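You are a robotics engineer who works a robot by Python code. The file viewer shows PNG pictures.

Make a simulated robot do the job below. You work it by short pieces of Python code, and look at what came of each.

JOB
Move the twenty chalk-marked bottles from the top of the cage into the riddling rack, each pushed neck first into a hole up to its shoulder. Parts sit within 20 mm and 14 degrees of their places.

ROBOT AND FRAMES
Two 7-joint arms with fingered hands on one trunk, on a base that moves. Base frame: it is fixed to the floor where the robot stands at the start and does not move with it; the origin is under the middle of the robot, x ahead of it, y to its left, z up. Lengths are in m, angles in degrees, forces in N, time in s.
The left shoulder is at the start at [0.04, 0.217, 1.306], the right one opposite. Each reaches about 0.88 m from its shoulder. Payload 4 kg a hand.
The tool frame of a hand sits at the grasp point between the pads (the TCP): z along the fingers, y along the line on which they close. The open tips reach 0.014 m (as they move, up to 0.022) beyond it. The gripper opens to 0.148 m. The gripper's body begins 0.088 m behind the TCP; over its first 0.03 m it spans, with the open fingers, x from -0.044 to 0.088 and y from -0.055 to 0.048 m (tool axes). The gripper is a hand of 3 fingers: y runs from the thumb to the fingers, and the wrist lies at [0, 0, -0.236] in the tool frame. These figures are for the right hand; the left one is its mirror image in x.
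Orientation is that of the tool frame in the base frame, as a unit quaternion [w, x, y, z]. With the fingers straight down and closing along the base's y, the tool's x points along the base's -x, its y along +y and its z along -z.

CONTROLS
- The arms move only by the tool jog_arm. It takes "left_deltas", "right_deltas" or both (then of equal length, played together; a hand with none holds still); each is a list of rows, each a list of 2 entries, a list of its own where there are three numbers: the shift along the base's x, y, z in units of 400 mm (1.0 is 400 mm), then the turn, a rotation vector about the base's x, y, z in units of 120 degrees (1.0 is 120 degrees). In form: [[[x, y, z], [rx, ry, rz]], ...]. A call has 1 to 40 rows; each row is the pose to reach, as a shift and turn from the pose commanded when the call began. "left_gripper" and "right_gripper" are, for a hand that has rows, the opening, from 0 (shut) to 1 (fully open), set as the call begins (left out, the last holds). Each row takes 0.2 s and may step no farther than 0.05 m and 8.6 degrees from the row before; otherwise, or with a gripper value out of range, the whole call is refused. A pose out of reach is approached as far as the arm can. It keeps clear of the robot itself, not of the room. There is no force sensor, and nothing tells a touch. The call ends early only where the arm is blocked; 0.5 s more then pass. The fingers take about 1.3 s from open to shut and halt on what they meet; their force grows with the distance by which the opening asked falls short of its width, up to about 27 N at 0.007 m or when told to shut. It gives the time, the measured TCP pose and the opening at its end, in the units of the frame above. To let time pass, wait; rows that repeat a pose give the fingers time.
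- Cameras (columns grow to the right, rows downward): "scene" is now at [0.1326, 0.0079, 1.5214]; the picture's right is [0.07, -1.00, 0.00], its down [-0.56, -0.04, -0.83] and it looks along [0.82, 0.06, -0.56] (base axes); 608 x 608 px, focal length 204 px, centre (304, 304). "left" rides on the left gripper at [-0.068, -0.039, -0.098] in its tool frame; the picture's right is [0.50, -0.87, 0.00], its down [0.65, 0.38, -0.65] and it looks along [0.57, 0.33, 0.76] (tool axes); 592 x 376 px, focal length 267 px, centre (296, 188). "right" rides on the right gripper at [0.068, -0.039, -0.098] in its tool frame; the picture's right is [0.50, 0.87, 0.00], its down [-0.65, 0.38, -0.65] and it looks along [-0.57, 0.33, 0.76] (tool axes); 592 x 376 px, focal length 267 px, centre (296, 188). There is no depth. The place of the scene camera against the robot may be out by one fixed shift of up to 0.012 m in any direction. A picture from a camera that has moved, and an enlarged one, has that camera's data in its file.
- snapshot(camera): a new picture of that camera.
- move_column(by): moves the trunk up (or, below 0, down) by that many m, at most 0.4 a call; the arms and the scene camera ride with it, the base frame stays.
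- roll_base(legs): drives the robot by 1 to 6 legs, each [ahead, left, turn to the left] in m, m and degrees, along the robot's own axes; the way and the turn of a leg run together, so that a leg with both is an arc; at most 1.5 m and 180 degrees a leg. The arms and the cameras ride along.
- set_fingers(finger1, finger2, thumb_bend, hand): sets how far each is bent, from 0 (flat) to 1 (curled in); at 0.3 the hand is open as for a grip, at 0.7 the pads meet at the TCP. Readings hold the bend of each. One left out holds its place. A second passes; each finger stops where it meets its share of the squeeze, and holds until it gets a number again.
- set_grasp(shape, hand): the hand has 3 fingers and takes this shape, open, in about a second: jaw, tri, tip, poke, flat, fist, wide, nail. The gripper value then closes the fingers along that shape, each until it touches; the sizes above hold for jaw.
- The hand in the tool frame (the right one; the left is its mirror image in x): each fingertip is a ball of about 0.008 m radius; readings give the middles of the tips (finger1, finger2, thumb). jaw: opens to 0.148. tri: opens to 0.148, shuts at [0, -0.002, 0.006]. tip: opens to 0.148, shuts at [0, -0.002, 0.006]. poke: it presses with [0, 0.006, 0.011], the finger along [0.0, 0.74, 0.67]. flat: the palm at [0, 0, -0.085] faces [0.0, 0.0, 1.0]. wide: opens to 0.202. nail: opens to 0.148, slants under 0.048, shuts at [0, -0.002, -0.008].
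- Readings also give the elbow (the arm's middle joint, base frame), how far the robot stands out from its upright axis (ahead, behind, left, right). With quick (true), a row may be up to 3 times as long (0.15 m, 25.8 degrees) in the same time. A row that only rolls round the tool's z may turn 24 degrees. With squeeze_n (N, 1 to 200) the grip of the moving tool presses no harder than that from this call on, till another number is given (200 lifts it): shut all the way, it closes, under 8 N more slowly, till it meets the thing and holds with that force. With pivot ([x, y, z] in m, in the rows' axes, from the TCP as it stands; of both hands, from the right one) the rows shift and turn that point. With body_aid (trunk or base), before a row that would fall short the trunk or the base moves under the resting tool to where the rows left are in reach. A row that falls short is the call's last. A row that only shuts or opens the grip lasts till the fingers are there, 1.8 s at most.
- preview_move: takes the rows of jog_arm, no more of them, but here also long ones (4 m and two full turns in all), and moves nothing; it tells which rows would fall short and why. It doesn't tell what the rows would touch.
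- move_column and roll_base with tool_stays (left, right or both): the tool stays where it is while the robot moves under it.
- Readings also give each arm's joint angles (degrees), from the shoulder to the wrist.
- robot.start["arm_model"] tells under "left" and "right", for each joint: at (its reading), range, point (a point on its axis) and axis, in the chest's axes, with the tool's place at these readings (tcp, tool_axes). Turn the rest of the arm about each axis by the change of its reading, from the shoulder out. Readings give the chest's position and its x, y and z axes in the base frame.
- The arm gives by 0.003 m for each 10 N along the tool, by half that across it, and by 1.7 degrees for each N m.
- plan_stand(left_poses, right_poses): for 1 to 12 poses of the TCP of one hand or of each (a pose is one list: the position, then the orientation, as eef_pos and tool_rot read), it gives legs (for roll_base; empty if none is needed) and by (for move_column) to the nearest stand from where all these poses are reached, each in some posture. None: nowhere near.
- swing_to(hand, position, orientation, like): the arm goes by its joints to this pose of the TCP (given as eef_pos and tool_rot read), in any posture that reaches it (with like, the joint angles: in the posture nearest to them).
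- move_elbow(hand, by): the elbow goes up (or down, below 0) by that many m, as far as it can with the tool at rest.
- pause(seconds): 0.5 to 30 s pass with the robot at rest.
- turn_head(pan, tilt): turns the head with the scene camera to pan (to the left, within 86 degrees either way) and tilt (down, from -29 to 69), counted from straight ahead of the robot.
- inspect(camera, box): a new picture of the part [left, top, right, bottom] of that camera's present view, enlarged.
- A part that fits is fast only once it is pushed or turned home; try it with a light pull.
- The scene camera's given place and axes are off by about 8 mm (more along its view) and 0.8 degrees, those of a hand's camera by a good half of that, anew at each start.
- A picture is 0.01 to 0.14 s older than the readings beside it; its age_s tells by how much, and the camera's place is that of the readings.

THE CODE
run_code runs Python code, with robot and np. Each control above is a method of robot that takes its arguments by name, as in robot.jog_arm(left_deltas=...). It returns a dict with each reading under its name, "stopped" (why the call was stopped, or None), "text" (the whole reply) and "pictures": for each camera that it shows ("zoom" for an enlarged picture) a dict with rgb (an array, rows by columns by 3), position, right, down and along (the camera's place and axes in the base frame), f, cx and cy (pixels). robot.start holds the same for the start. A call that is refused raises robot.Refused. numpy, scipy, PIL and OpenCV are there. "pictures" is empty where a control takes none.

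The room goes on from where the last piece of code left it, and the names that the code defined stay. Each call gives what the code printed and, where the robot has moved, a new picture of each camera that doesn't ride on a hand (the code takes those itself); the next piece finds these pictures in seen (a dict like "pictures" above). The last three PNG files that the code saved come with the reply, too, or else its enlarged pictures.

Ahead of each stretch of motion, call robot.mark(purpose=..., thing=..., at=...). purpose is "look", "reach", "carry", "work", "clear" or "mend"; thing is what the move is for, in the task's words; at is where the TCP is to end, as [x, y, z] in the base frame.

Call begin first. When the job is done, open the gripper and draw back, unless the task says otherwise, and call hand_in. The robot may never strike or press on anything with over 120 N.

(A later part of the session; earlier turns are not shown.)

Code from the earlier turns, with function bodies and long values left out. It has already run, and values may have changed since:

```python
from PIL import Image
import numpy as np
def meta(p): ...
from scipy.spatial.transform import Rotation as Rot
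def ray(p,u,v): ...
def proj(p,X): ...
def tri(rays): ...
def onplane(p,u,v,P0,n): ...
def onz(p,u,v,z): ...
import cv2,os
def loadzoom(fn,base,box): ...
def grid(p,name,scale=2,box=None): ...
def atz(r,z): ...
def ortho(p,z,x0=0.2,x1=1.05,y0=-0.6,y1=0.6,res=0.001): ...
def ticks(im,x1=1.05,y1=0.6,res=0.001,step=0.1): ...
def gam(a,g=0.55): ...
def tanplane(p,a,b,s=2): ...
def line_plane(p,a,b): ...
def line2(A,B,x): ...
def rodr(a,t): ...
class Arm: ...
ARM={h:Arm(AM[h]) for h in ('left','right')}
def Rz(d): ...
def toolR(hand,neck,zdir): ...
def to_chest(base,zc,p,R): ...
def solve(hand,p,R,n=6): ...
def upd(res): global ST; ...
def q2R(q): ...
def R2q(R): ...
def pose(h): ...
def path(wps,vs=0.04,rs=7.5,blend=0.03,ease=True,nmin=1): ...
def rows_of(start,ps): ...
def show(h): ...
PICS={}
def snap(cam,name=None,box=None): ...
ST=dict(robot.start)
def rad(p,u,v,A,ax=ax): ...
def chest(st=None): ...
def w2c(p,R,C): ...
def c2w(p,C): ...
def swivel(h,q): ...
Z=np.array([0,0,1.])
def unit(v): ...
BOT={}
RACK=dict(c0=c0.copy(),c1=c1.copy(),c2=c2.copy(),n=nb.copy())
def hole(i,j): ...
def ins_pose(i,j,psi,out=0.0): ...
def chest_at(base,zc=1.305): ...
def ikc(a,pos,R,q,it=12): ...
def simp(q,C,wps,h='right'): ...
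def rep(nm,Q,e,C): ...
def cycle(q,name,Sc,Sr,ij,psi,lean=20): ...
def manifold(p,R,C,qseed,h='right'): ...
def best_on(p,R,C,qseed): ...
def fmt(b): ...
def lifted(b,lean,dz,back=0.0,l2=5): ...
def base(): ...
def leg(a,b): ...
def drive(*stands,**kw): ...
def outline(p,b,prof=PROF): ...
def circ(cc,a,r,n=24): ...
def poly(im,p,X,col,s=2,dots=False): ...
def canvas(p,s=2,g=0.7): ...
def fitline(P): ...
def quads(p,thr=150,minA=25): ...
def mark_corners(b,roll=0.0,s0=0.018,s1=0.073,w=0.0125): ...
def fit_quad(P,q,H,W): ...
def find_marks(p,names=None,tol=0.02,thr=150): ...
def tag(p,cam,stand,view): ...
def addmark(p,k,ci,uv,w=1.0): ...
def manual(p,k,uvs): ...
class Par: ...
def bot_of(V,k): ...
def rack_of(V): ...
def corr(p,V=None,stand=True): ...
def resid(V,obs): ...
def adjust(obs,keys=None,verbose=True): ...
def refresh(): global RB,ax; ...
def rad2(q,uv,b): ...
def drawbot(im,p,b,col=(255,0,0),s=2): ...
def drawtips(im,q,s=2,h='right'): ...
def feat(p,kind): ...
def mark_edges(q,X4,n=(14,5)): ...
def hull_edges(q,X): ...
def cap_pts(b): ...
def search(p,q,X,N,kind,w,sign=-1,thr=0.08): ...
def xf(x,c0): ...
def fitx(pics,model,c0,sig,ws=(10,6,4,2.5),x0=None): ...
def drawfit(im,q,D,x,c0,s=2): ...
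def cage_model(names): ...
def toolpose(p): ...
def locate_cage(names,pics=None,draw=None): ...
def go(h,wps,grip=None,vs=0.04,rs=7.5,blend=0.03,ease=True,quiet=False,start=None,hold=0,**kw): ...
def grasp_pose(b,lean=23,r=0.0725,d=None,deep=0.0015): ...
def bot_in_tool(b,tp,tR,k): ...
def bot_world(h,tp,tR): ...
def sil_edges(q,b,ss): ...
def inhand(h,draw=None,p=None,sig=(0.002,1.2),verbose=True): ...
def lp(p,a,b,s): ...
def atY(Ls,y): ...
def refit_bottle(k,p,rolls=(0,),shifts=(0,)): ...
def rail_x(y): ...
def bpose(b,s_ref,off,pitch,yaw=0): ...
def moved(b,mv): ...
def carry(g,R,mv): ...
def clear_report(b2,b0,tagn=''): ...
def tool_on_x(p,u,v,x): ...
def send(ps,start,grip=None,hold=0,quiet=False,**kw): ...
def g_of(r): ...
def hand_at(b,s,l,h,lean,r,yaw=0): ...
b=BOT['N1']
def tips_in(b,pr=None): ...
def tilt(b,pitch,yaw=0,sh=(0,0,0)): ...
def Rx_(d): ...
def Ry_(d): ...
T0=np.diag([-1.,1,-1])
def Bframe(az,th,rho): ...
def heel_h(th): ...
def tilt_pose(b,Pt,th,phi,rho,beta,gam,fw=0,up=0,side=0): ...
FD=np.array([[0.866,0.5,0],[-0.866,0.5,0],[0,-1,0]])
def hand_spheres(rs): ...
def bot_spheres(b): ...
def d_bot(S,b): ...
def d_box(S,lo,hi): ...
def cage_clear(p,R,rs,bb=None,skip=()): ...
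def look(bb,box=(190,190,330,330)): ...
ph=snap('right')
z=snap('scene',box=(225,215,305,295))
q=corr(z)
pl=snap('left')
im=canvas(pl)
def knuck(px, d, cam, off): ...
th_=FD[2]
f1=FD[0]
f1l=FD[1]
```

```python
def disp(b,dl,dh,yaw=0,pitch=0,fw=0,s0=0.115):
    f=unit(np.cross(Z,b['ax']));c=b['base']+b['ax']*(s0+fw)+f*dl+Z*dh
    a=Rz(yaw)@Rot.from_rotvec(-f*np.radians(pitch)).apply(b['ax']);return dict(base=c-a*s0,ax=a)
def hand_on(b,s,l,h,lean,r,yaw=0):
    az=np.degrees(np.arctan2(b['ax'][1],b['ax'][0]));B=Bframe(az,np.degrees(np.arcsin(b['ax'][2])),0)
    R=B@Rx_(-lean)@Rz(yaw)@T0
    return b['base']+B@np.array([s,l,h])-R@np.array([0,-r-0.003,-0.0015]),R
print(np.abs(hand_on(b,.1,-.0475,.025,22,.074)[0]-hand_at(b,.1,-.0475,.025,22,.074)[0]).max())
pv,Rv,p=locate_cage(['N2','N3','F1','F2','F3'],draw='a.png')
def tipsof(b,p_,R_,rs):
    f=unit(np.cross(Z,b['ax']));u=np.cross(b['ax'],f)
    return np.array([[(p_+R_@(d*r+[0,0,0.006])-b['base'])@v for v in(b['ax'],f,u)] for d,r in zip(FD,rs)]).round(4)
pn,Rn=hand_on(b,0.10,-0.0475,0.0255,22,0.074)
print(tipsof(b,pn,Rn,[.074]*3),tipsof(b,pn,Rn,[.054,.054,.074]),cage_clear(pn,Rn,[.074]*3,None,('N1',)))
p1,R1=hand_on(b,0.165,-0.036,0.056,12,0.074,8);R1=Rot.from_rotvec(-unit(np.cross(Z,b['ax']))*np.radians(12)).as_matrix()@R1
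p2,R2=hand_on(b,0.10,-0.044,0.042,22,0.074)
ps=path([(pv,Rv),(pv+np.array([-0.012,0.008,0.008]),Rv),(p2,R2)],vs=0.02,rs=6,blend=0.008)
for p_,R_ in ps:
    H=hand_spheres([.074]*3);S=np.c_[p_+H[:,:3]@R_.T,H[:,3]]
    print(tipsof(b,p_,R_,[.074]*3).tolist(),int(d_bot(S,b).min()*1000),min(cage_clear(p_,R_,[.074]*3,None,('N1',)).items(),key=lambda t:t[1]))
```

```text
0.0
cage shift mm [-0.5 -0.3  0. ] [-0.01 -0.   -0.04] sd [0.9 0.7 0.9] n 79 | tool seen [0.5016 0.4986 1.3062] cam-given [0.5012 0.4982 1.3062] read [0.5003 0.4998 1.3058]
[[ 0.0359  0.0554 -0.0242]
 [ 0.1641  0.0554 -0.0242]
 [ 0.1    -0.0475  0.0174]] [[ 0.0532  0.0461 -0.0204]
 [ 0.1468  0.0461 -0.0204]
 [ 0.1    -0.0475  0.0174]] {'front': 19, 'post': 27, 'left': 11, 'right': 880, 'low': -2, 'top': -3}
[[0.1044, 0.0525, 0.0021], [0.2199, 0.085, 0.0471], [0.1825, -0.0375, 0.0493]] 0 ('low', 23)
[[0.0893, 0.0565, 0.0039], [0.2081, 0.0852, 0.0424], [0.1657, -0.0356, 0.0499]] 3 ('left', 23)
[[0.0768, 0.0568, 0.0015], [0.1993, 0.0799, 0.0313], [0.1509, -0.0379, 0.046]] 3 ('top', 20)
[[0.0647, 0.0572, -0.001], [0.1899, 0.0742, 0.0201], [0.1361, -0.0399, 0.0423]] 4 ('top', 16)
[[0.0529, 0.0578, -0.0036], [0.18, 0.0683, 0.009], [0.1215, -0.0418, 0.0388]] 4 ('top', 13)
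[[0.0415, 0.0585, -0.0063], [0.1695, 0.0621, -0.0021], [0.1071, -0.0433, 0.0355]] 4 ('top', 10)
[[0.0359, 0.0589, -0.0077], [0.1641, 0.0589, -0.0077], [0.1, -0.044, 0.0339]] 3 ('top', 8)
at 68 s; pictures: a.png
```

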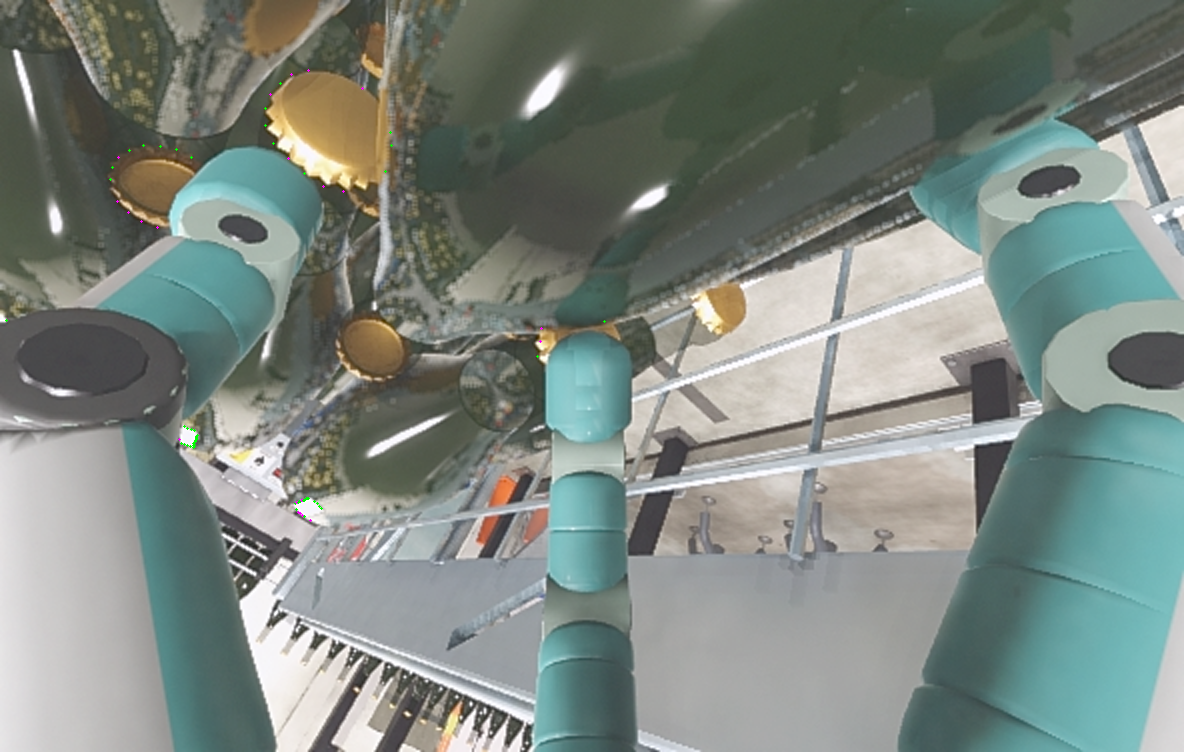

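```python
p2,R2=hand_on(b,0.10,-0.045,0.038,20,0.074)
ps=path([(pv,Rv),(pv+np.array([-0.012,0.008,0.008]),Rv),(p2,R2)],vs=0.02,rs=6,blend=0.008)
pn,Rn=hand_on(b,0.10,-0.0475,0.0255,20,0.074)
robot.mark(purpose='mend',thing='first chalk-marked bottle, which slid out of the pinch',at=pn.tolist())
res=send(ps,(pv,Rv),grip=g_of(0.074),hold=1,squeeze_n=200)
pv,Rv,p=locate_cage(['N1','N2','N3','F1','F2','F3'])
q=corr(p);im=canvas(q);drawbot(im,q,b);drawbot(im,q,BOT['N2']);drawtips(im,q);Image.fromarray(im).save('a.png')
tips_in(b,(pv,Rv))
```

```text
t 71.4 p [0.4262 0.4926 1.2815] err mm [-2.6 -1.  -0.9] deg [-0.2  0.4  0.6] J [ 122   25 -119   69 -112  137  122] elbow z 1.4997 w 0.1326 bend [0.34, 0.34, 0.34] tips [[63, 37, 6], [-64, 37, 6], [-1, -73, 5]]
cage shift mm [ 4.8 -0.2 -2.6] [-0.    0.08 -0.05] sd [0.4 0.7 0.8] n 44 | tool seen [0.4223 0.4924 1.2837] cam-given [0.4269 0.4922 1.2809] read [0.4262 0.4926 1.2815]
  tip s,l,h [ 0.0296  0.0581 -0.0068]
  tip s,l,h [ 0.1565  0.0591 -0.0076]
  tip s,l,h [ 0.0948 -0.0447  0.0316]
at 71 s; pictures: scene, a.png
```

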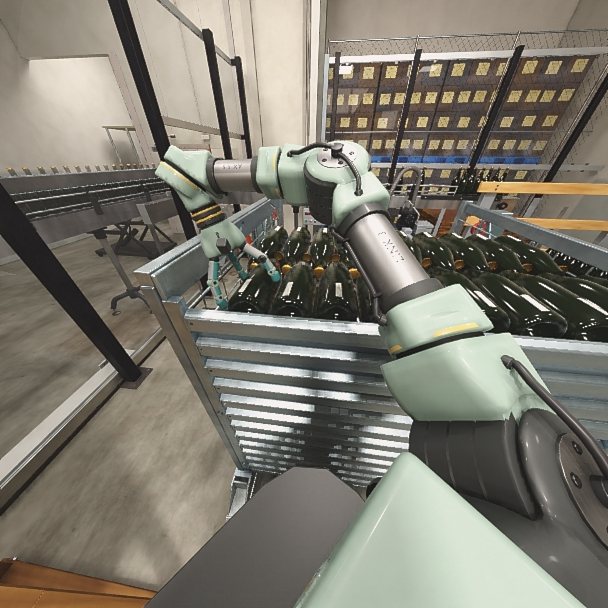

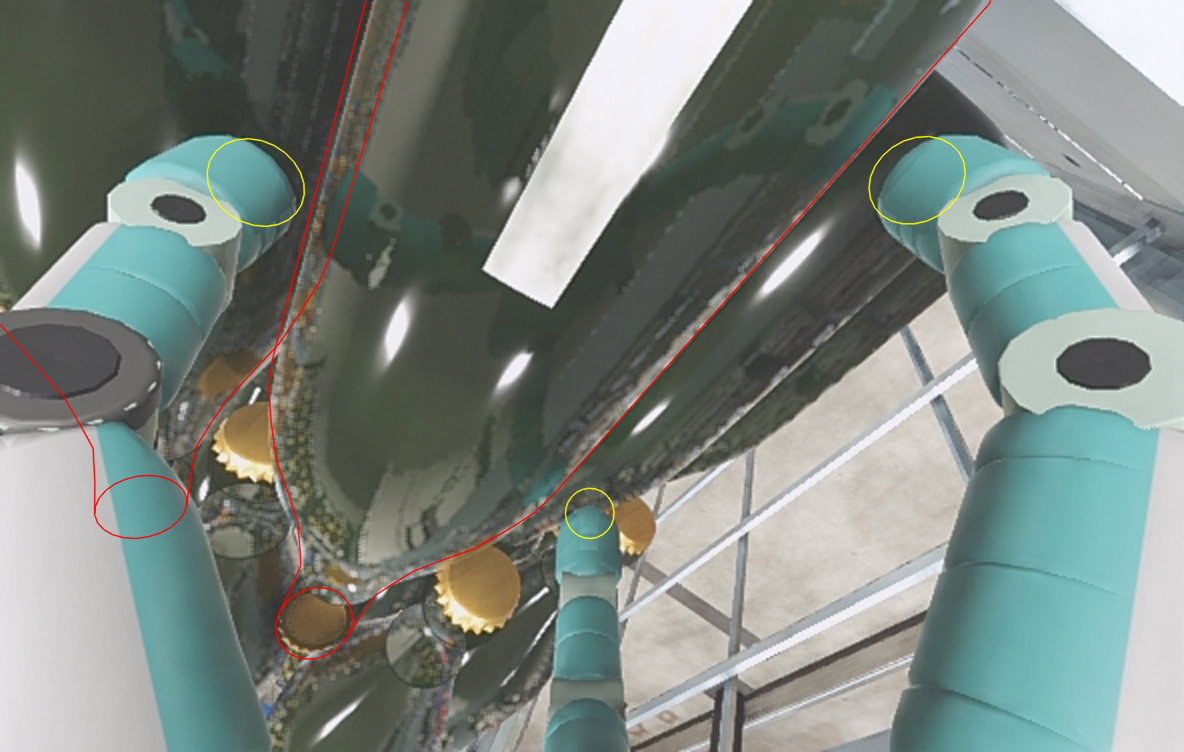

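```python
pv,Rv,p=locate_cage(['N2','N3','F1','F2','F3'])
pv=(pv+toolpose(p)[0]+pose('right')[0])/3
pn,Rn=hand_on(b,0.102,-0.0475,0.0250,20,0.074)
ps=path([(pv,Rv),(pn,Rn)],vs=0.008,rs=6,ease=False)
res=send(ps,(pv,Rv));tips_in(b,(pn,Rn))
res=send([(pn,Rn)],(pn,Rn),grip=0.6);tips_in(b,(pn,Rn))
p=snap('right');q=corr(p);im=canvas(q);drawbot(im,q,b);drawbot(im,q,BOT['N2']);drawtips(im,q);Image.fromarray(im).save('a.png')
zs=snap('scene',box=(200,240,300,340));q=corr(zs);im=canvas(q);drawbot(im,q,b);Image.fromarray(im).save('b.png')
```

```text
cage shift mm [-1.6  0.9 -0.6] [0.   0.03 0.02] sd [1.1 0.7 0.8] n 35 | tool seen [0.4286 0.4913 1.2815] cam-given [0.4269 0.4922 1.2809] read [0.4262 0.4926 1.2815]
t 72.2 p [0.4306 0.4901 1.2702] err mm [-0.3 -1.1  0.8] deg [-0.3 -0.2 -0. ] J [ 120   26 -118   70 -113  136  125] elbow z 1.4936 w 0.1327 bend [0.34, 0.34, 0.34] tips [[63, 37, 6], [-64, 37, 6], [0, -74, 6]]
  tip s,l,h [ 0.0386  0.0573 -0.0213]
  tip s,l,h [ 0.1655  0.057  -0.0214]
  tip s,l,h [ 0.1019 -0.0475  0.0174]
t 73.6 p [0.4322 0.4912 1.27  ] err mm [1.3 0.  0.6] deg [-0.  -0.2 -0.2] J [ 120   26 -118   70 -113  136  125] elbow z 1.4934 w 0.0801 bend [0.57, 0.57, 0.41] tips [[25, 25, 4], [-23, 25, 2], [0, -72, 4]]
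  tip s,l,h [ 0.0774  0.0464 -0.0145]
  tip s,l,h [ 0.1252  0.0474 -0.0135]
  tip s,l,h [ 0.1016 -0.0445  0.0175]
at 74 s; pictures: scene, a.png, b.png
```

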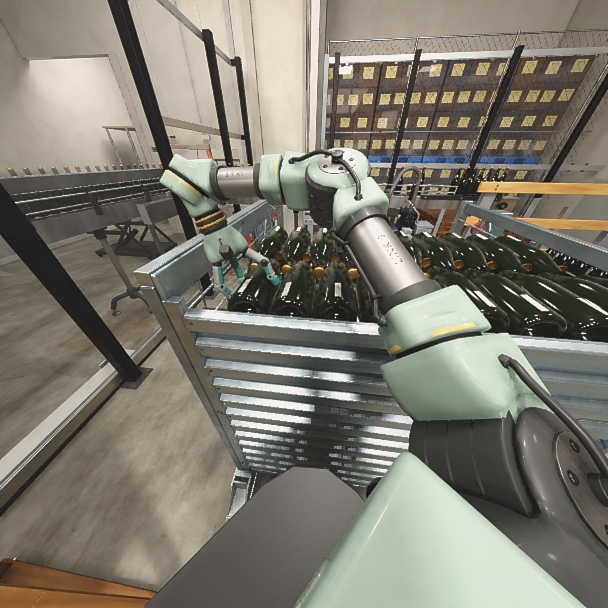

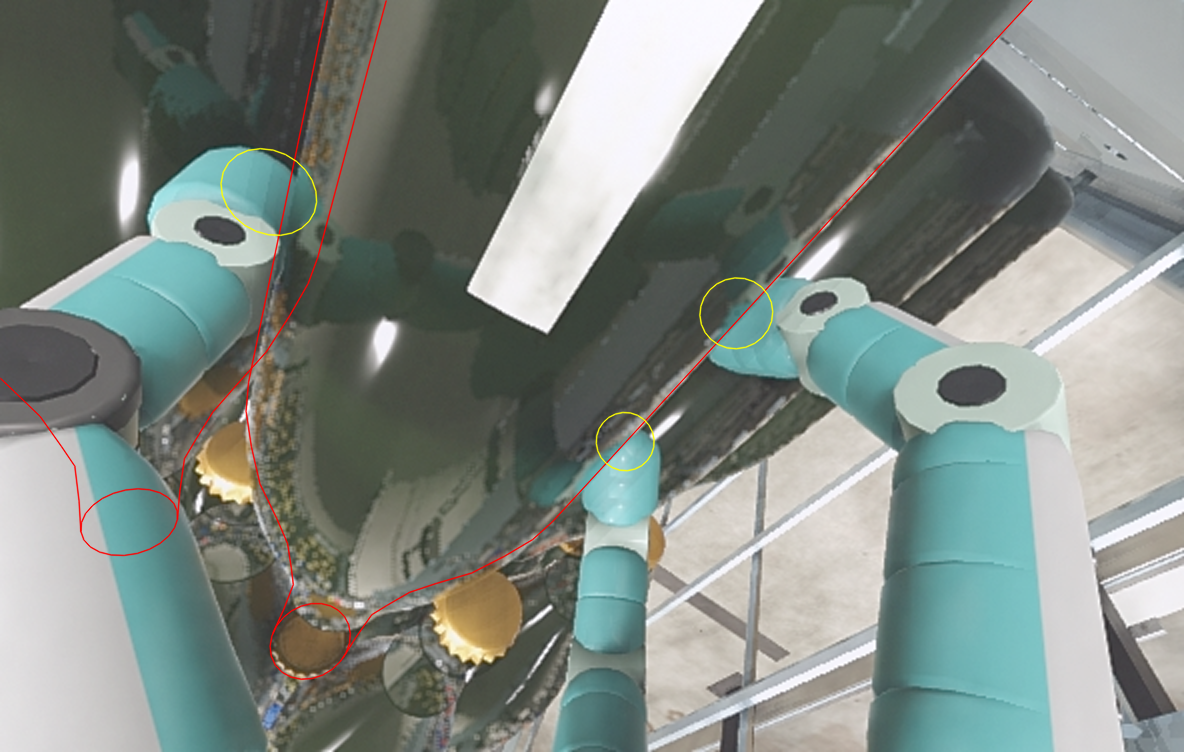

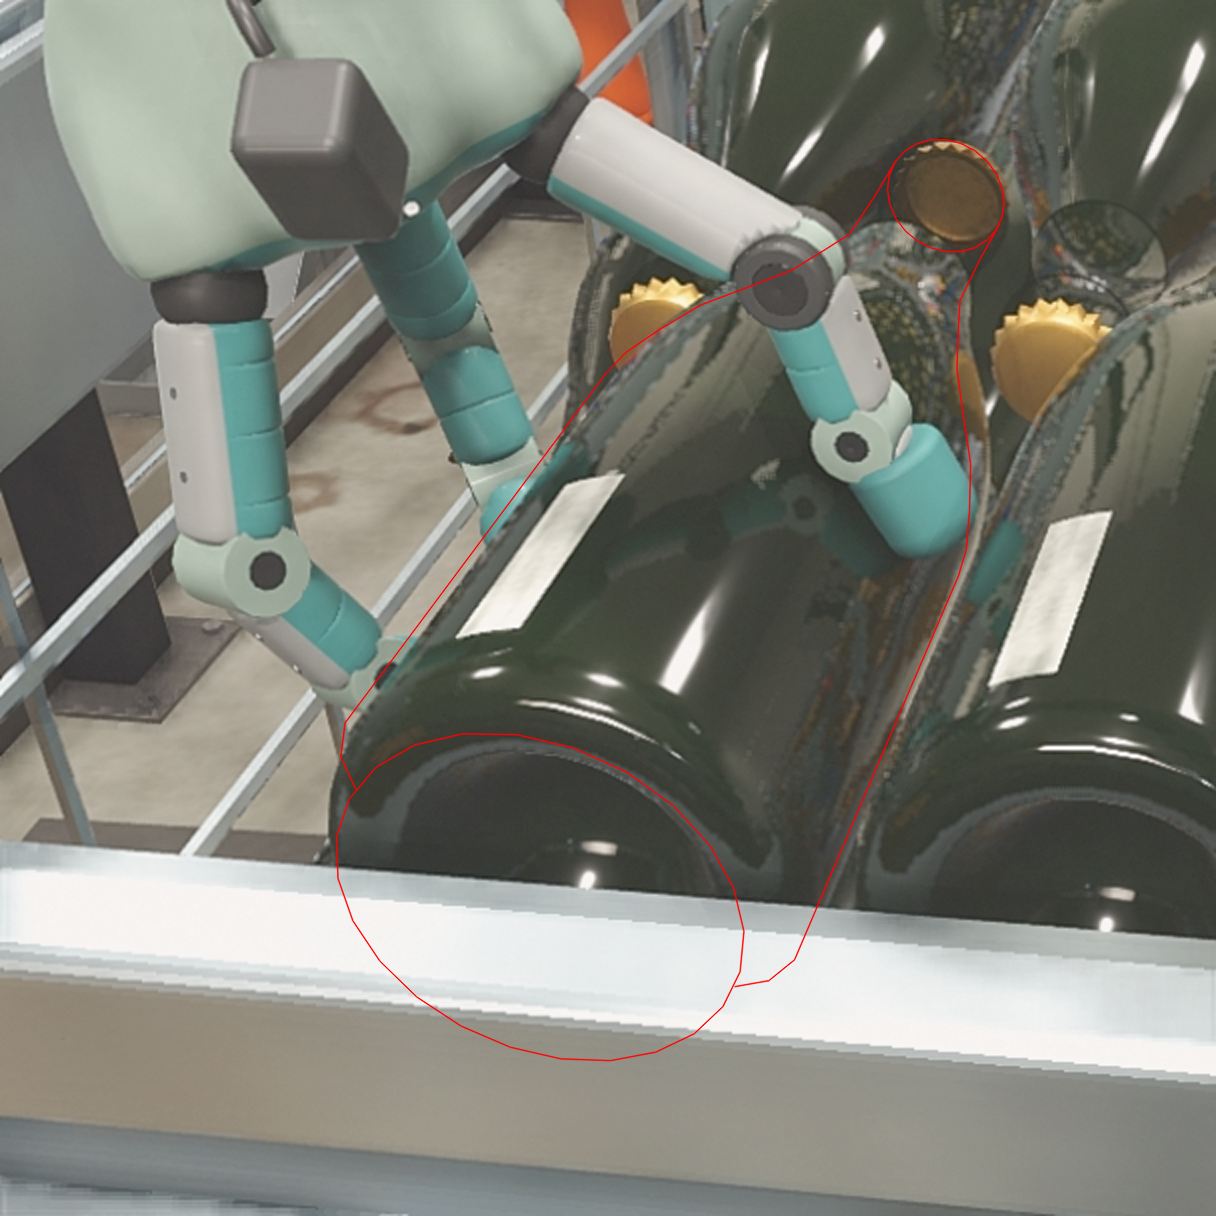

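```python
def rigid(b0,b1,roll,pose0):
    """hand pose that goes with the bottle from b0 to b1, rolled by roll (deg, + leans to the left of the neck)"""
    fr=lambda b,r:Bframe(np.degrees(np.arctan2(b['ax'][1],b['ax'][0])),np.degrees(np.arcsin(b['ax'][2])),r)
    M=fr(b1,roll)@fr(b0,0).T
    return b1['base']+M@(pose0[0]-b0['base']),M@pose0[1]
def eased(b,dl,dh,fw=0.004): k=dl/0.018;return disp(b,dl,dh,-5*k,-1.6*k,fw*k)
PICS['nip']=snap('right')
keys=[(0.0005,0.003,0),(0.002,0.007,-1),(0.006,0.0105,-5),(0.011,0.0125,-10),(0.016,0.013,-15),(0.019,0.0125,-19),(0.019,0.012,-20)]
ps=[rigid(b,eased(b,dl,dh),ro,(pn,Rn)) for dl,dh,ro in keys]
print([min(cage_clear(p_,R_,[.04,.04,.074],None,('N1',)).items(),key=lambda t:t[1]) for p_,R_ in ps])
robot.mark(purpose='work',thing='first chalk-marked bottle, eased off its neighbour',at=ps[-1][0].tolist())
res=send(ps,(pn,Rn));pe,Re=ps[-1]
be=eased(b,0.019,0.009);tips_in(be,(pe,Re))
p=snap('right');q=corr(p);im=canvas(q);drawbot(im,q,be);drawbot(im,q,BOT['N2']);drawtips(im,q);Image.fromarray(im).save('a.png')
zs=snap('scene',box=(200,240,300,340));q=corr(zs);im=canvas(q);drawbot(im,q,be);Image.fromarray(im).save('b.png')
```

```text
[('top', -1), ('top', 1), ('top', 4), ('top', 7), ('top', 10), ('top', 11), ('top', 11)]
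t 75.6 p [0.4382 0.4995 1.2968] err mm [  1.2 -11.4   6.5] deg [-1.3  0.3 -0.3] J [ 118   36 -103   77 -111  125  140] elbow z 1.478 w 0.0948 bend [0.46, 0.46, 0.41] tips [[45, 25, 6], [-45, 26, 6], [0, -72, 4]]
  tip s,l,h [0.0567 0.0492 0.0027]
  tip s,l,h [0.1473 0.0498 0.0027]
  tip s,l,h [ 0.1017 -0.0478  0.0048]
at 76 s; pictures: scene, a.png, b.png
```

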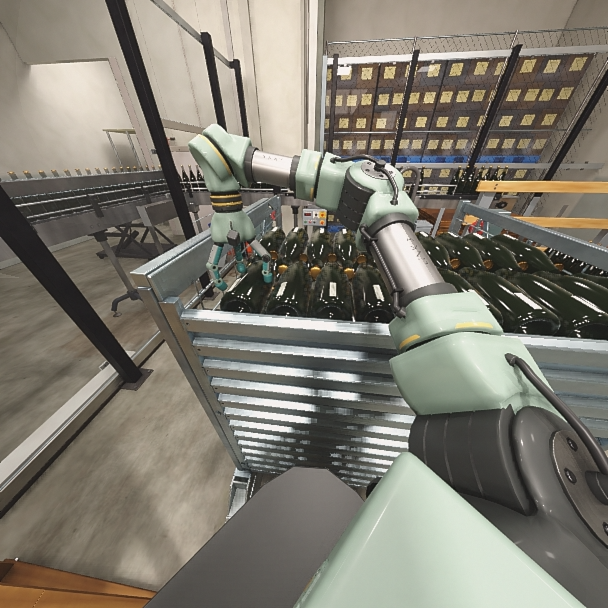

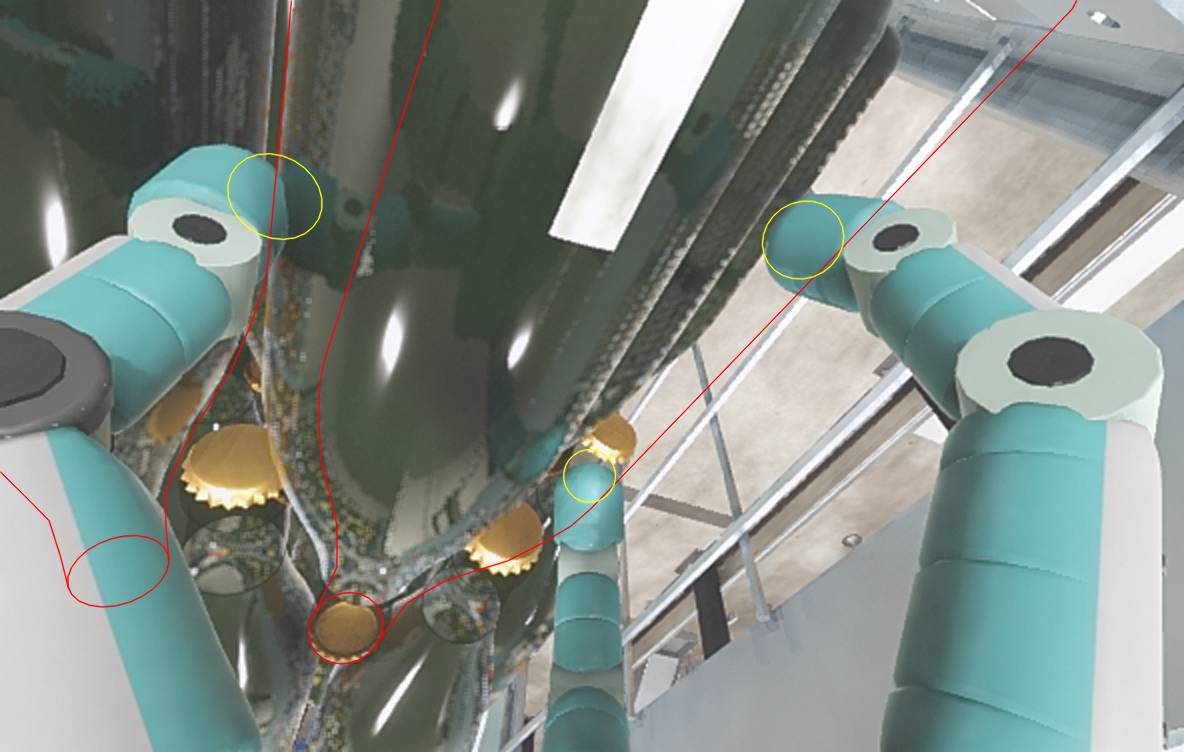

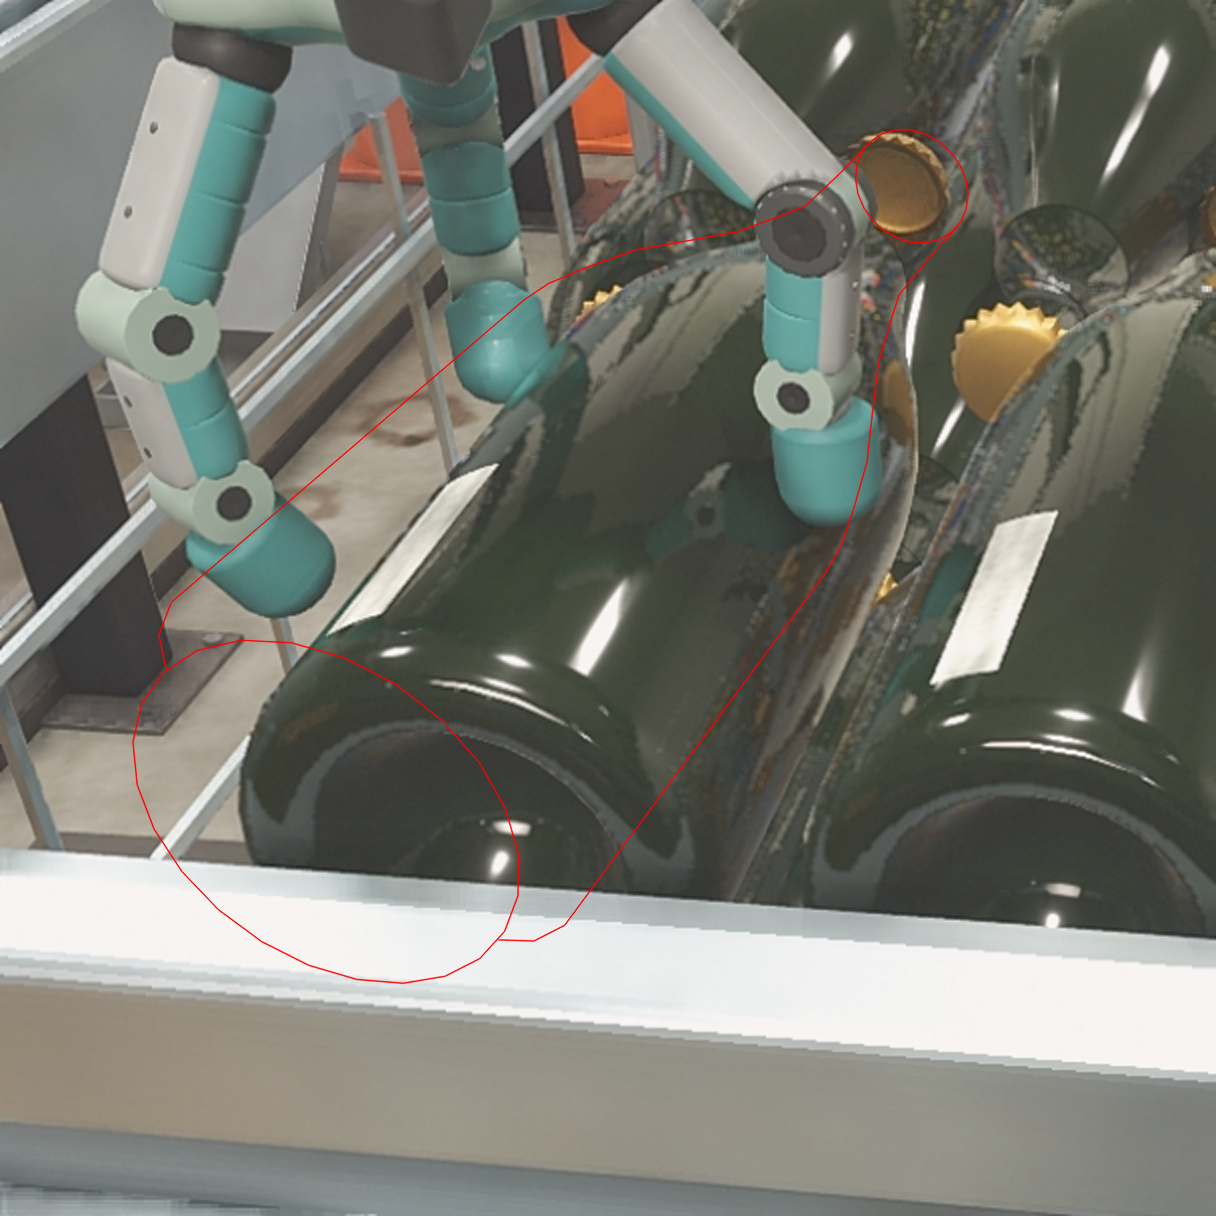

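```python
PICS['jam']=snap('right')
pb,Rb=hand_on(b,0.102,-0.0475,0.034,6,0.074)
robot.mark(purpose='mend',thing='first chalk-marked bottle, thumb pressing on it',at=pb.tolist())
ps=path([(pe,Re),(pb,Rb)],vs=0.007,rs=3,ease=False)
print(pe,pb,len(ps))
res=send(ps,(pe,Re),grip=g_of(0.074));print(ST['robot x, y, heading'])
PICS['free']=snap('right')
tiles=[]
for k in['R3','R4','R5','R11','pre','nip','jam','free']:
    im=canvas(PICS[k]);t=im[100:460,0:380].copy();s_=PICS[k]['st']
    cv2.putText(t,f"{k} {s_['right_bend'][2]} {s_['right_fingertips'][2][1]}",(5,25),0,0.7,(255,255,0),2);tiles.append(t)
Image.fromarray(np.vstack([np.hstack(tiles[:4]),np.hstack(tiles[4:])])).save('a.png')
tiles=[]
for k in['R3','R4','R5','R11','pre','nip','jam','free']:
    im=canvas(PICS[k]);t=im[100:460,700:1184].copy();s_=PICS[k]['st']
    cv2.putText(t,f"{k} {s_['right_bend'][0]} {s_['right_fingertips'][0]}",(5,25),0,0.6,(255,255,0),2);tiles.append(t)
Image.fromarray(np.vstack([np.hstack(tiles[:4]),np.hstack(tiles[4:])])).save('b.png')
for k in['R3','R4','R5','R6','R7','R11','R14','pre','nip','jam','free']: print(k,PICS[k]['st']['right_gripper_width'],PICS[k]['st']['right_eef_pos'],PICS[k]['st']['right_tool_rot'])
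```

```text
[0.437  0.5109 1.2903] [0.4308 0.4957 1.2966] 3
t 77.3 p [0.4308 0.4925 1.297 ] err mm [ 0.  -3.2  0.4] deg [-0.3  0.1 -0.1] J [ 121   34 -107   78 -112  128  134] elbow z 1.4916 w 0.1316 bend [0.35, 0.34, 0.34] tips [[63, 37, 6], [-64, 37, 6], [0, -68, 8]]
[-0.101, 0.2523, 50.4]
R3 0.1337 [0.4531, 0.4923, 1.2721] [0.002, -0.013, 0.985, -0.172]
R4 0.0965 [0.4517, 0.4941, 1.2707] [0.002, -0.013, 0.985, -0.173]
R5 0.0849 [0.4493, 0.4952, 1.3024] [0.002, -0.013, 0.985, -0.171]
R6 0.0252 [0.4476, 0.5014, 1.3112] [0.006, -0.017, 0.985, -0.173]
R7 0.1282 [0.4524, 0.4931, 1.3304] [0.003, -0.016, 0.985, -0.173]
R11 0.0867 [0.4574, 0.4923, 1.283] [0.003, -0.015, 0.98, -0.196]
R14 0.1476 [0.4547, 0.4893, 1.3312] [0.001, -0.014, 0.98, -0.197]
pre 0.1132 [0.4908, 0.4963, 1.2531] [0.0, -0.135, 0.991, 0.0]
nip 0.0801 [0.4322, 0.4912, 1.27] [0.004, -0.013, 0.985, -0.174]
jam 0.0948 [0.4382, 0.4995, 1.2968] [-0.017, 0.034, 0.999, -0.011]
free 0.1316 [0.4308, 0.4925, 1.297] [0.0, -0.014, 0.998, -0.055]
at 77 s; pictures: scene, a.png, b.png
```

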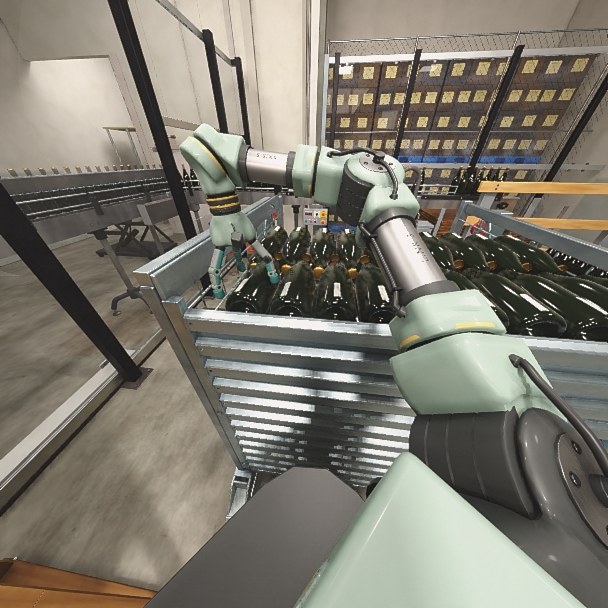

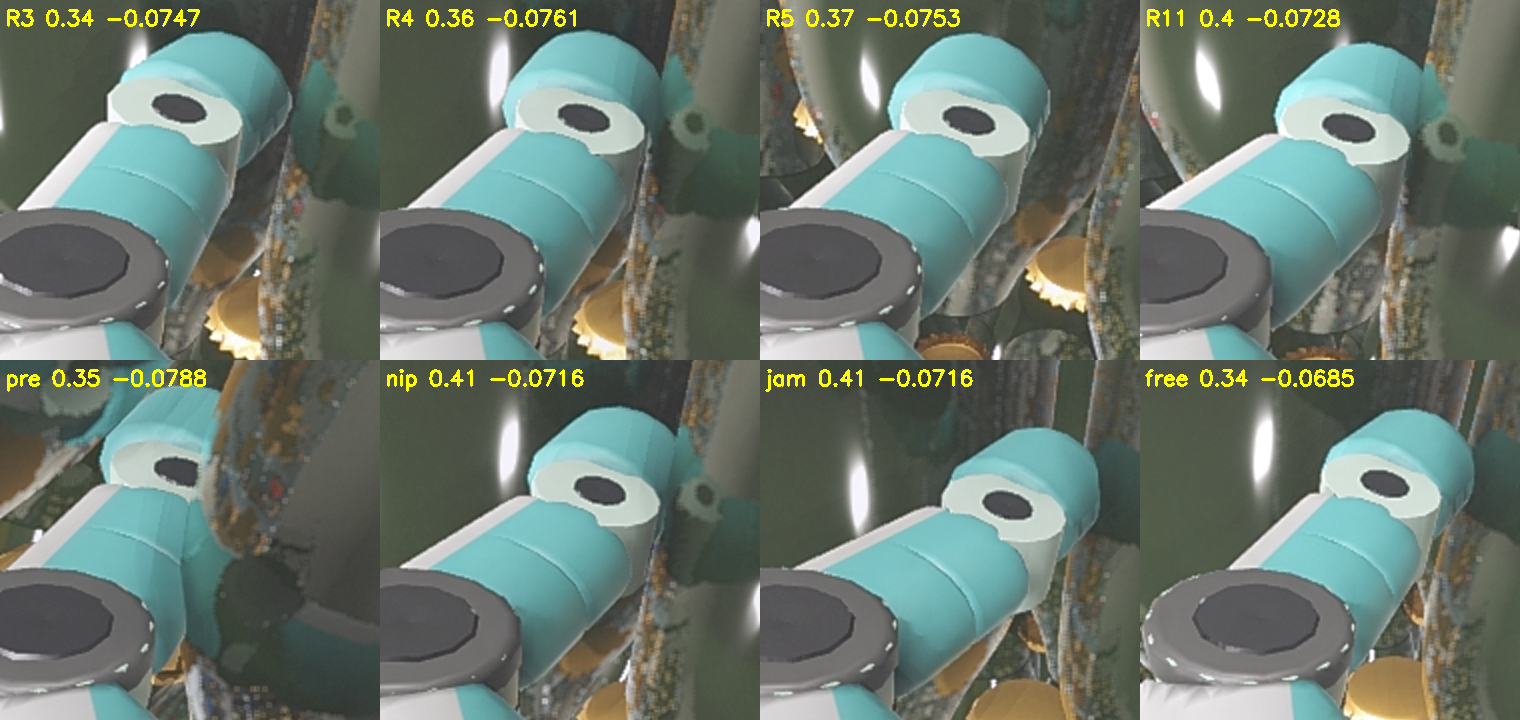

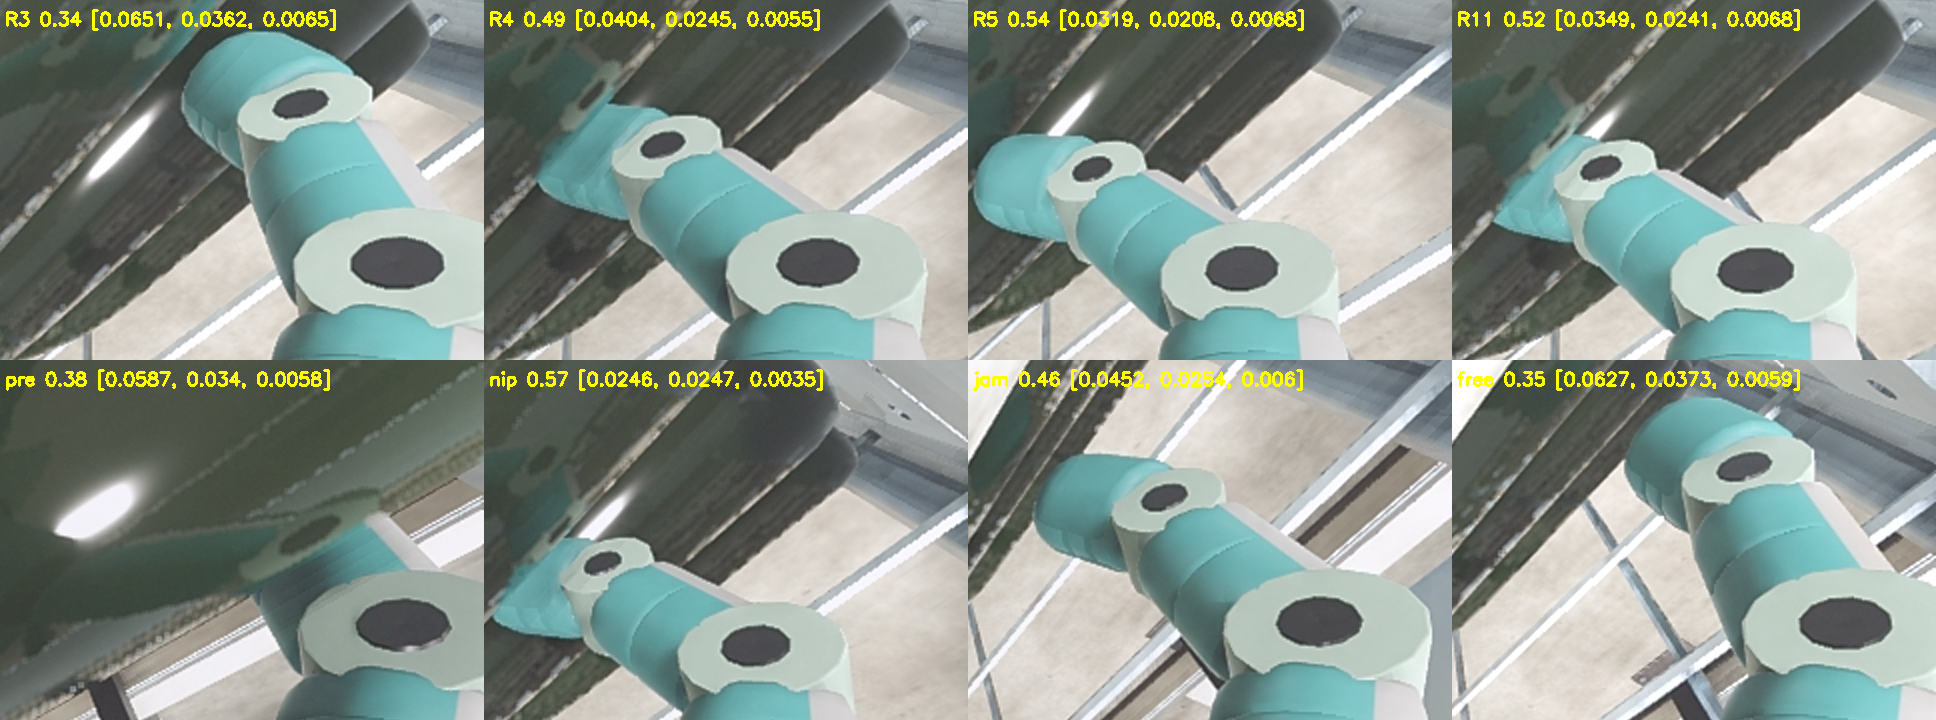

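```python
for k in['N10','N9','F10','F9','F1','N1']: print(k,BOT[k]['base'].round(4),BOT[k]['ax'].round(4))
print(ARM['right'].lim*180/np.pi)
def hand_g(b,s,l,h,lean,r,side=1,yaw=0):
    """thumb end centre at (s,l,h); l and lean count toward the free side, which is left of the neck for side=+1"""
    az=np.degrees(np.arctan2(b['ax'][1],b['ax'][0]));B=Bframe(az,np.degrees(np.arcsin(b['ax'][2])),0)
    R=B@Rx_(-lean*side)@Rz(yaw*side+(0 if side>0 else 180))@T0
    return b['base']+B@np.array([s,l*side,h])-R@np.array([0,-r-0.003,-0.0015]),R
SIDE=lambda k:-1 if k[0]=='N' else 1
q0=np.radians(ST['right_joint angles']);zc=ST['chest position'][2]
pcur,Rcur=pose('right');b0=base();print(b0)
def carried(p,R,b0,b1):
    M=Rz(b1[2]-b0[2]);return np.r_[b1[0],b1[1],0]+M@(p-np.r_[b0[0],b0[1],0]),M@R
Qa,e=simp(q0,chest(),[(pcur+Z*0.09,Rz(1.6)@T0)]);rep('up',Qa,e,chest())
bt=BOT['N10']
for st_ in[(-0.05,-0.1,0),(-0.05,-0.1,15),(-0.02,-0.1,30),(-0.1,-0.1,0),(-0.05,0,0),(-0.05,-0.1,-15),(0,-0.1,45)]:
    C=chest_at(st_,zc);p1,R1=carried(pcur+Z*0.09,Rz(1.6)@T0,b0,st_)
    pa,Ra=hand_g(bt,0.187,-0.0475,0.09,0,0.074,-1);pb_,_=hand_g(bt,0.187,-0.0475,-0.014,0,0.074,-1);pc,_=hand_g(bt,0.115,-0.038,-0.01,0,0.074,-1)
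    mid=((p1+pa)/2,Rz(90)@Ra)
    Q,e=simp(Qa[-1],C,[mid,(pa,Ra),(pb_,Ra),(pc,Ra)]);rep(str(st_),Q,e,C)
print(cage_clear(pb_,Ra,[.074]*3,None,('N10',)),cage_clear(pc,Ra,[.074]*3,None,('N10',)))
```

```text
N10 [ 0.3638 -0.3915  1.2722] [0.9996 0.0267 0.    ]
N9 [ 0.3619 -0.2965  1.2722] [0.9996 0.0289 0.    ]
F10 [ 0.8817 -0.3294  1.2722] [-0.9996 -0.0279 -0.    ]
F9 [ 0.8798 -0.2349  1.2722] [-0.9995 -0.0311 -0.    ]
F1 [0.858  0.5257 1.2722] [-0.9996 -0.029  -0.    ]
N1 [0.3297 0.4638 1.2722] [0.9996 0.0298 0.    ]
[[ -66.  170.]
 [ -23.  147.]
 [-147.  147.]
 [   2.  144.]
 [-164.  164.]
 [-164.  164.]
 [-172.  172.]]
[-0.101   0.2523 50.4   ]
up         n 4 e0.0000 m  30(J6) dq  3 [ 129.   32. -108.   69. -110.  134.  125.] sw  77 el [0.38 0.23 1.53] elzmin 1.50
(-0.05, -0.1, 0) n23 e0.1184 m -23(J4) dq 19 [ 108.   14. -103.    2. -164.  164.  172.] sw -98 el [ 0.34 -0.38  1.44] elzmin 1.44
(-0.05, -0.1, 15) n25 e0.1395 m -23(J4) dq 16 [ 110.   32. -147.    2. -118.  164.  172.] sw-136 el [ 0.39 -0.39  1.42] elzmin 1.42
(-0.02, -0.1, 30) n27 e0.4312 m   0(J1) dq 10 [ 170.   50. -147.   50. -120.  164.  172.] sw  92 el [ 0.32 -0.47  1.57] elzmin 1.47
(-0.1, -0.1, 0) n23 e0.1746 m -23(J4) dq 50 [ 108.   13.  -83.    2. -164.  164.  172.] sw -79 el [ 0.29 -0.37  1.45] elzmin 1.44
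(-0.05, 0, 0) n23 e0.1302 m -23(J4) dq 23 [ 108.   24.  -95.    2. -164.  162.  172.] sw -88 el [ 0.32 -0.34  1.44] elzmin 1.44
(-0.05, -0.1, -15) n21 e0.1358 m -23(J4) dq 61 [ 108.   -1.  -94.    2. -164.  164.  172.] sw -94 el [ 0.28 -0.37  1.44] elzmin 1.44
(0, -0.1, 45) n29 e0.2414 m  -6(J4) dq 11 [ 170.   78. -147.   19. -164.  164.  172.] sw 111 el [ 0.46 -0.44  1.42] elzmin 1.42
{'front': 120, 'post': 924, 'left': 926, 'right': 5, 'low': 4, 'top': 4} {'front': 48, 'post': 922, 'left': 936, 'right': -5, 'low': 5, 'top': 5}
at 77 s; pictures: none, as the robot has not moved
```

```python
for st_ in[(-0.05,-0.1,0),(-0.05,-0.1,15),(-0.02,-0.1,30),(-0.1,-0.1,0),(-0.05,0,0),(-0.05,-0.1,-15),(0,-0.1,45)]:
    C=chest_at(st_,zc);p1,R1=carried(pcur+Z*0.09,Rz(1.6)@T0,b0,st_)
    mid=((p1+pa)/2,Rz(-90)@Ra)
    Q,e=simp(Qa[-1],C,[mid,(pa,Ra),(pb_,Ra),(pc,Ra)]);rep(str(st_),Q,e,C)
print(RACK)
```

```text
(-0.05, -0.1, 0) n36 e0.0001 m  18(J4) dq 13 [ 126.   44. -121.   83.  -99.  108.  -94.] sw  72 el [ 0.23 -0.55  1.49] elzmin 1.48
(-0.05, -0.1, 15) n34 e0.0001 m  10(J3) dq 10 [ 145.   65. -135.   96. -107.  116.  -92.] sw  82 el [ 0.25 -0.58  1.46] elzmin 1.46
(-0.02, -0.1, 30) n32 e0.0513 m   0(J1) dq 12 [ 170.   84. -147.  104. -146.  159. -113.] sw 103 el [ 0.34 -0.56  1.38] elzmin 1.38
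(-0.1, -0.1, 0) n36 e0.0571 m -17(J4) dq 27 [ 129.   31. -140.   67.  -79.   98. -104.] sw  51 el [ 0.21 -0.49  1.52] elzmin 1.45
(-0.05, 0, 0) n36 e0.0002 m  -6(J4) dq 14 [ 130.   49. -130.   74.  -99.  110. -111.] sw  70 el [ 0.21 -0.48  1.48] elzmin 1.48
(-0.05, -0.1, -15) n38 e0.0636 m -23(J4) dq 20 [ 106.   -3. -147.    2.  -89.  144. -159.] sw-148 el [ 0.29 -0.38  1.41] elzmin 1.41
(0, -0.1, 45) n30 e0.1997 m   0(J1) dq 22 [ 170.   86. -147.  120. -147.  164.  -86.] sw 103 el [ 0.46 -0.46  1.37] elzmin 1.36
{'c0': array([-0.6868,  1.2833,  1.0556]), 'c1': array([ 0.0022, -0.0803, -0.1396]), 'c2': array([0.1259, 0.0033, 0.0001]), 'n': array([ 0.0225, -0.8666,  0.4985])}
at 77 s; pictures: none, as the robot has not moved
```

```python
pcur,Rcur=pose('right')
up1=(pcur+np.array([0,-0.005,0.05]),Rz(1.6)@T0);up2=(np.array([0.37,0.42,1.41]),Rz(91.6)@T0)
st_=(-0.045,-0.09,4)
Qa,e=simp(np.radians(ST['right_joint angles']),chest(),[up1,up2]);rep('up',Qa,e,chest())
C=chest_at(st_,zc);p1,R1=carried(*up2,base(),st_);print(p1)
Q,e=simp(Qa[-1],C,[(pa,Ra)]);rep('to N10',Q,e,C)
print(np.degrees(Rot.from_matrix(Ra@R1.T).as_rotvec()))
```

```text
up         n14 e0.0002 m  29(J1) dq  7 [ 141.   40. -111.   90. -101.  132.   48.] sw  78 el [0.38 0.15 1.56] elzmin 1.50
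[ 0.4013 -0.3154  1.41  ]
to N10     n20 e0.0001 m  17(J3) dq 10 [ 131.   32. -130.   50.  -98.  125. -122.] sw  63 el [ 0.28 -0.46  1.53] elzmin 1.53
[  0.       0.     136.3324]
at 77 s; pictures: none, as the robot has not moved
```

```python
robot.mark(purpose='reach',thing='chalk-marked bottle at the right end of the near row',at=pb_.tolist())
res=go('right',[up1,up2],vs=0.045,rs=8.2,blend=0.02,quiet=True);show('right')
drive(st_)
pa2=pa+Z*0.0
res=go('right',[(pa2,Ra)],vs=0.045,rs=8.2,quiet=True);show('right')
p=snap('right','N10a');q=corr(p);im=canvas(q)
for k in['N10','N9','F10','F9']: drawbot(im,q,BOT[k])
Image.fromarray(im).save('a.png')
zs=snap('scene','N10s',box=(180,230,380,430));q=corr(zs);im=canvas(q)
for k in['N10','N9','F10','F9']: drawbot(im,q,BOT[k])
Image.fromarray(im).save('b.png')
```

```text
right t 80.4 p [0.3702 0.4215 1.4105] q [0.001, 0.719, -0.695, -0.005] w 0.1323 bend [0.35, 0.34, 0.34] J [140.9, 41.0, -109.6, 90.2, -100.9, 132.3, 47.6] elbow [0.3827, 0.1518, 1.5572] base [-0.101, 0.252, 50.4] chest z 1.3338
drive [[-0.109, -0.339, -46.4]] -> [-0.0453 -0.0942  3.7   ] err [-0.0003 -0.0042 -0.3   ] dt 3.4
right t 87.8 p [ 0.5528 -0.4163  1.3612] q [-0.001, 1.0, 0.014, 0.0] w 0.1323 bend [0.35, 0.34, 0.34] J [129.3, 31.4, -126.7, 48.8, -101.9, 127.3, -123.2] elbow [0.281, -0.4582, 1.5235] base [-0.0453, -0.0941, 3.7] chest z 1.3343
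at 88 s; pictures: scene, a.png, b.png
```

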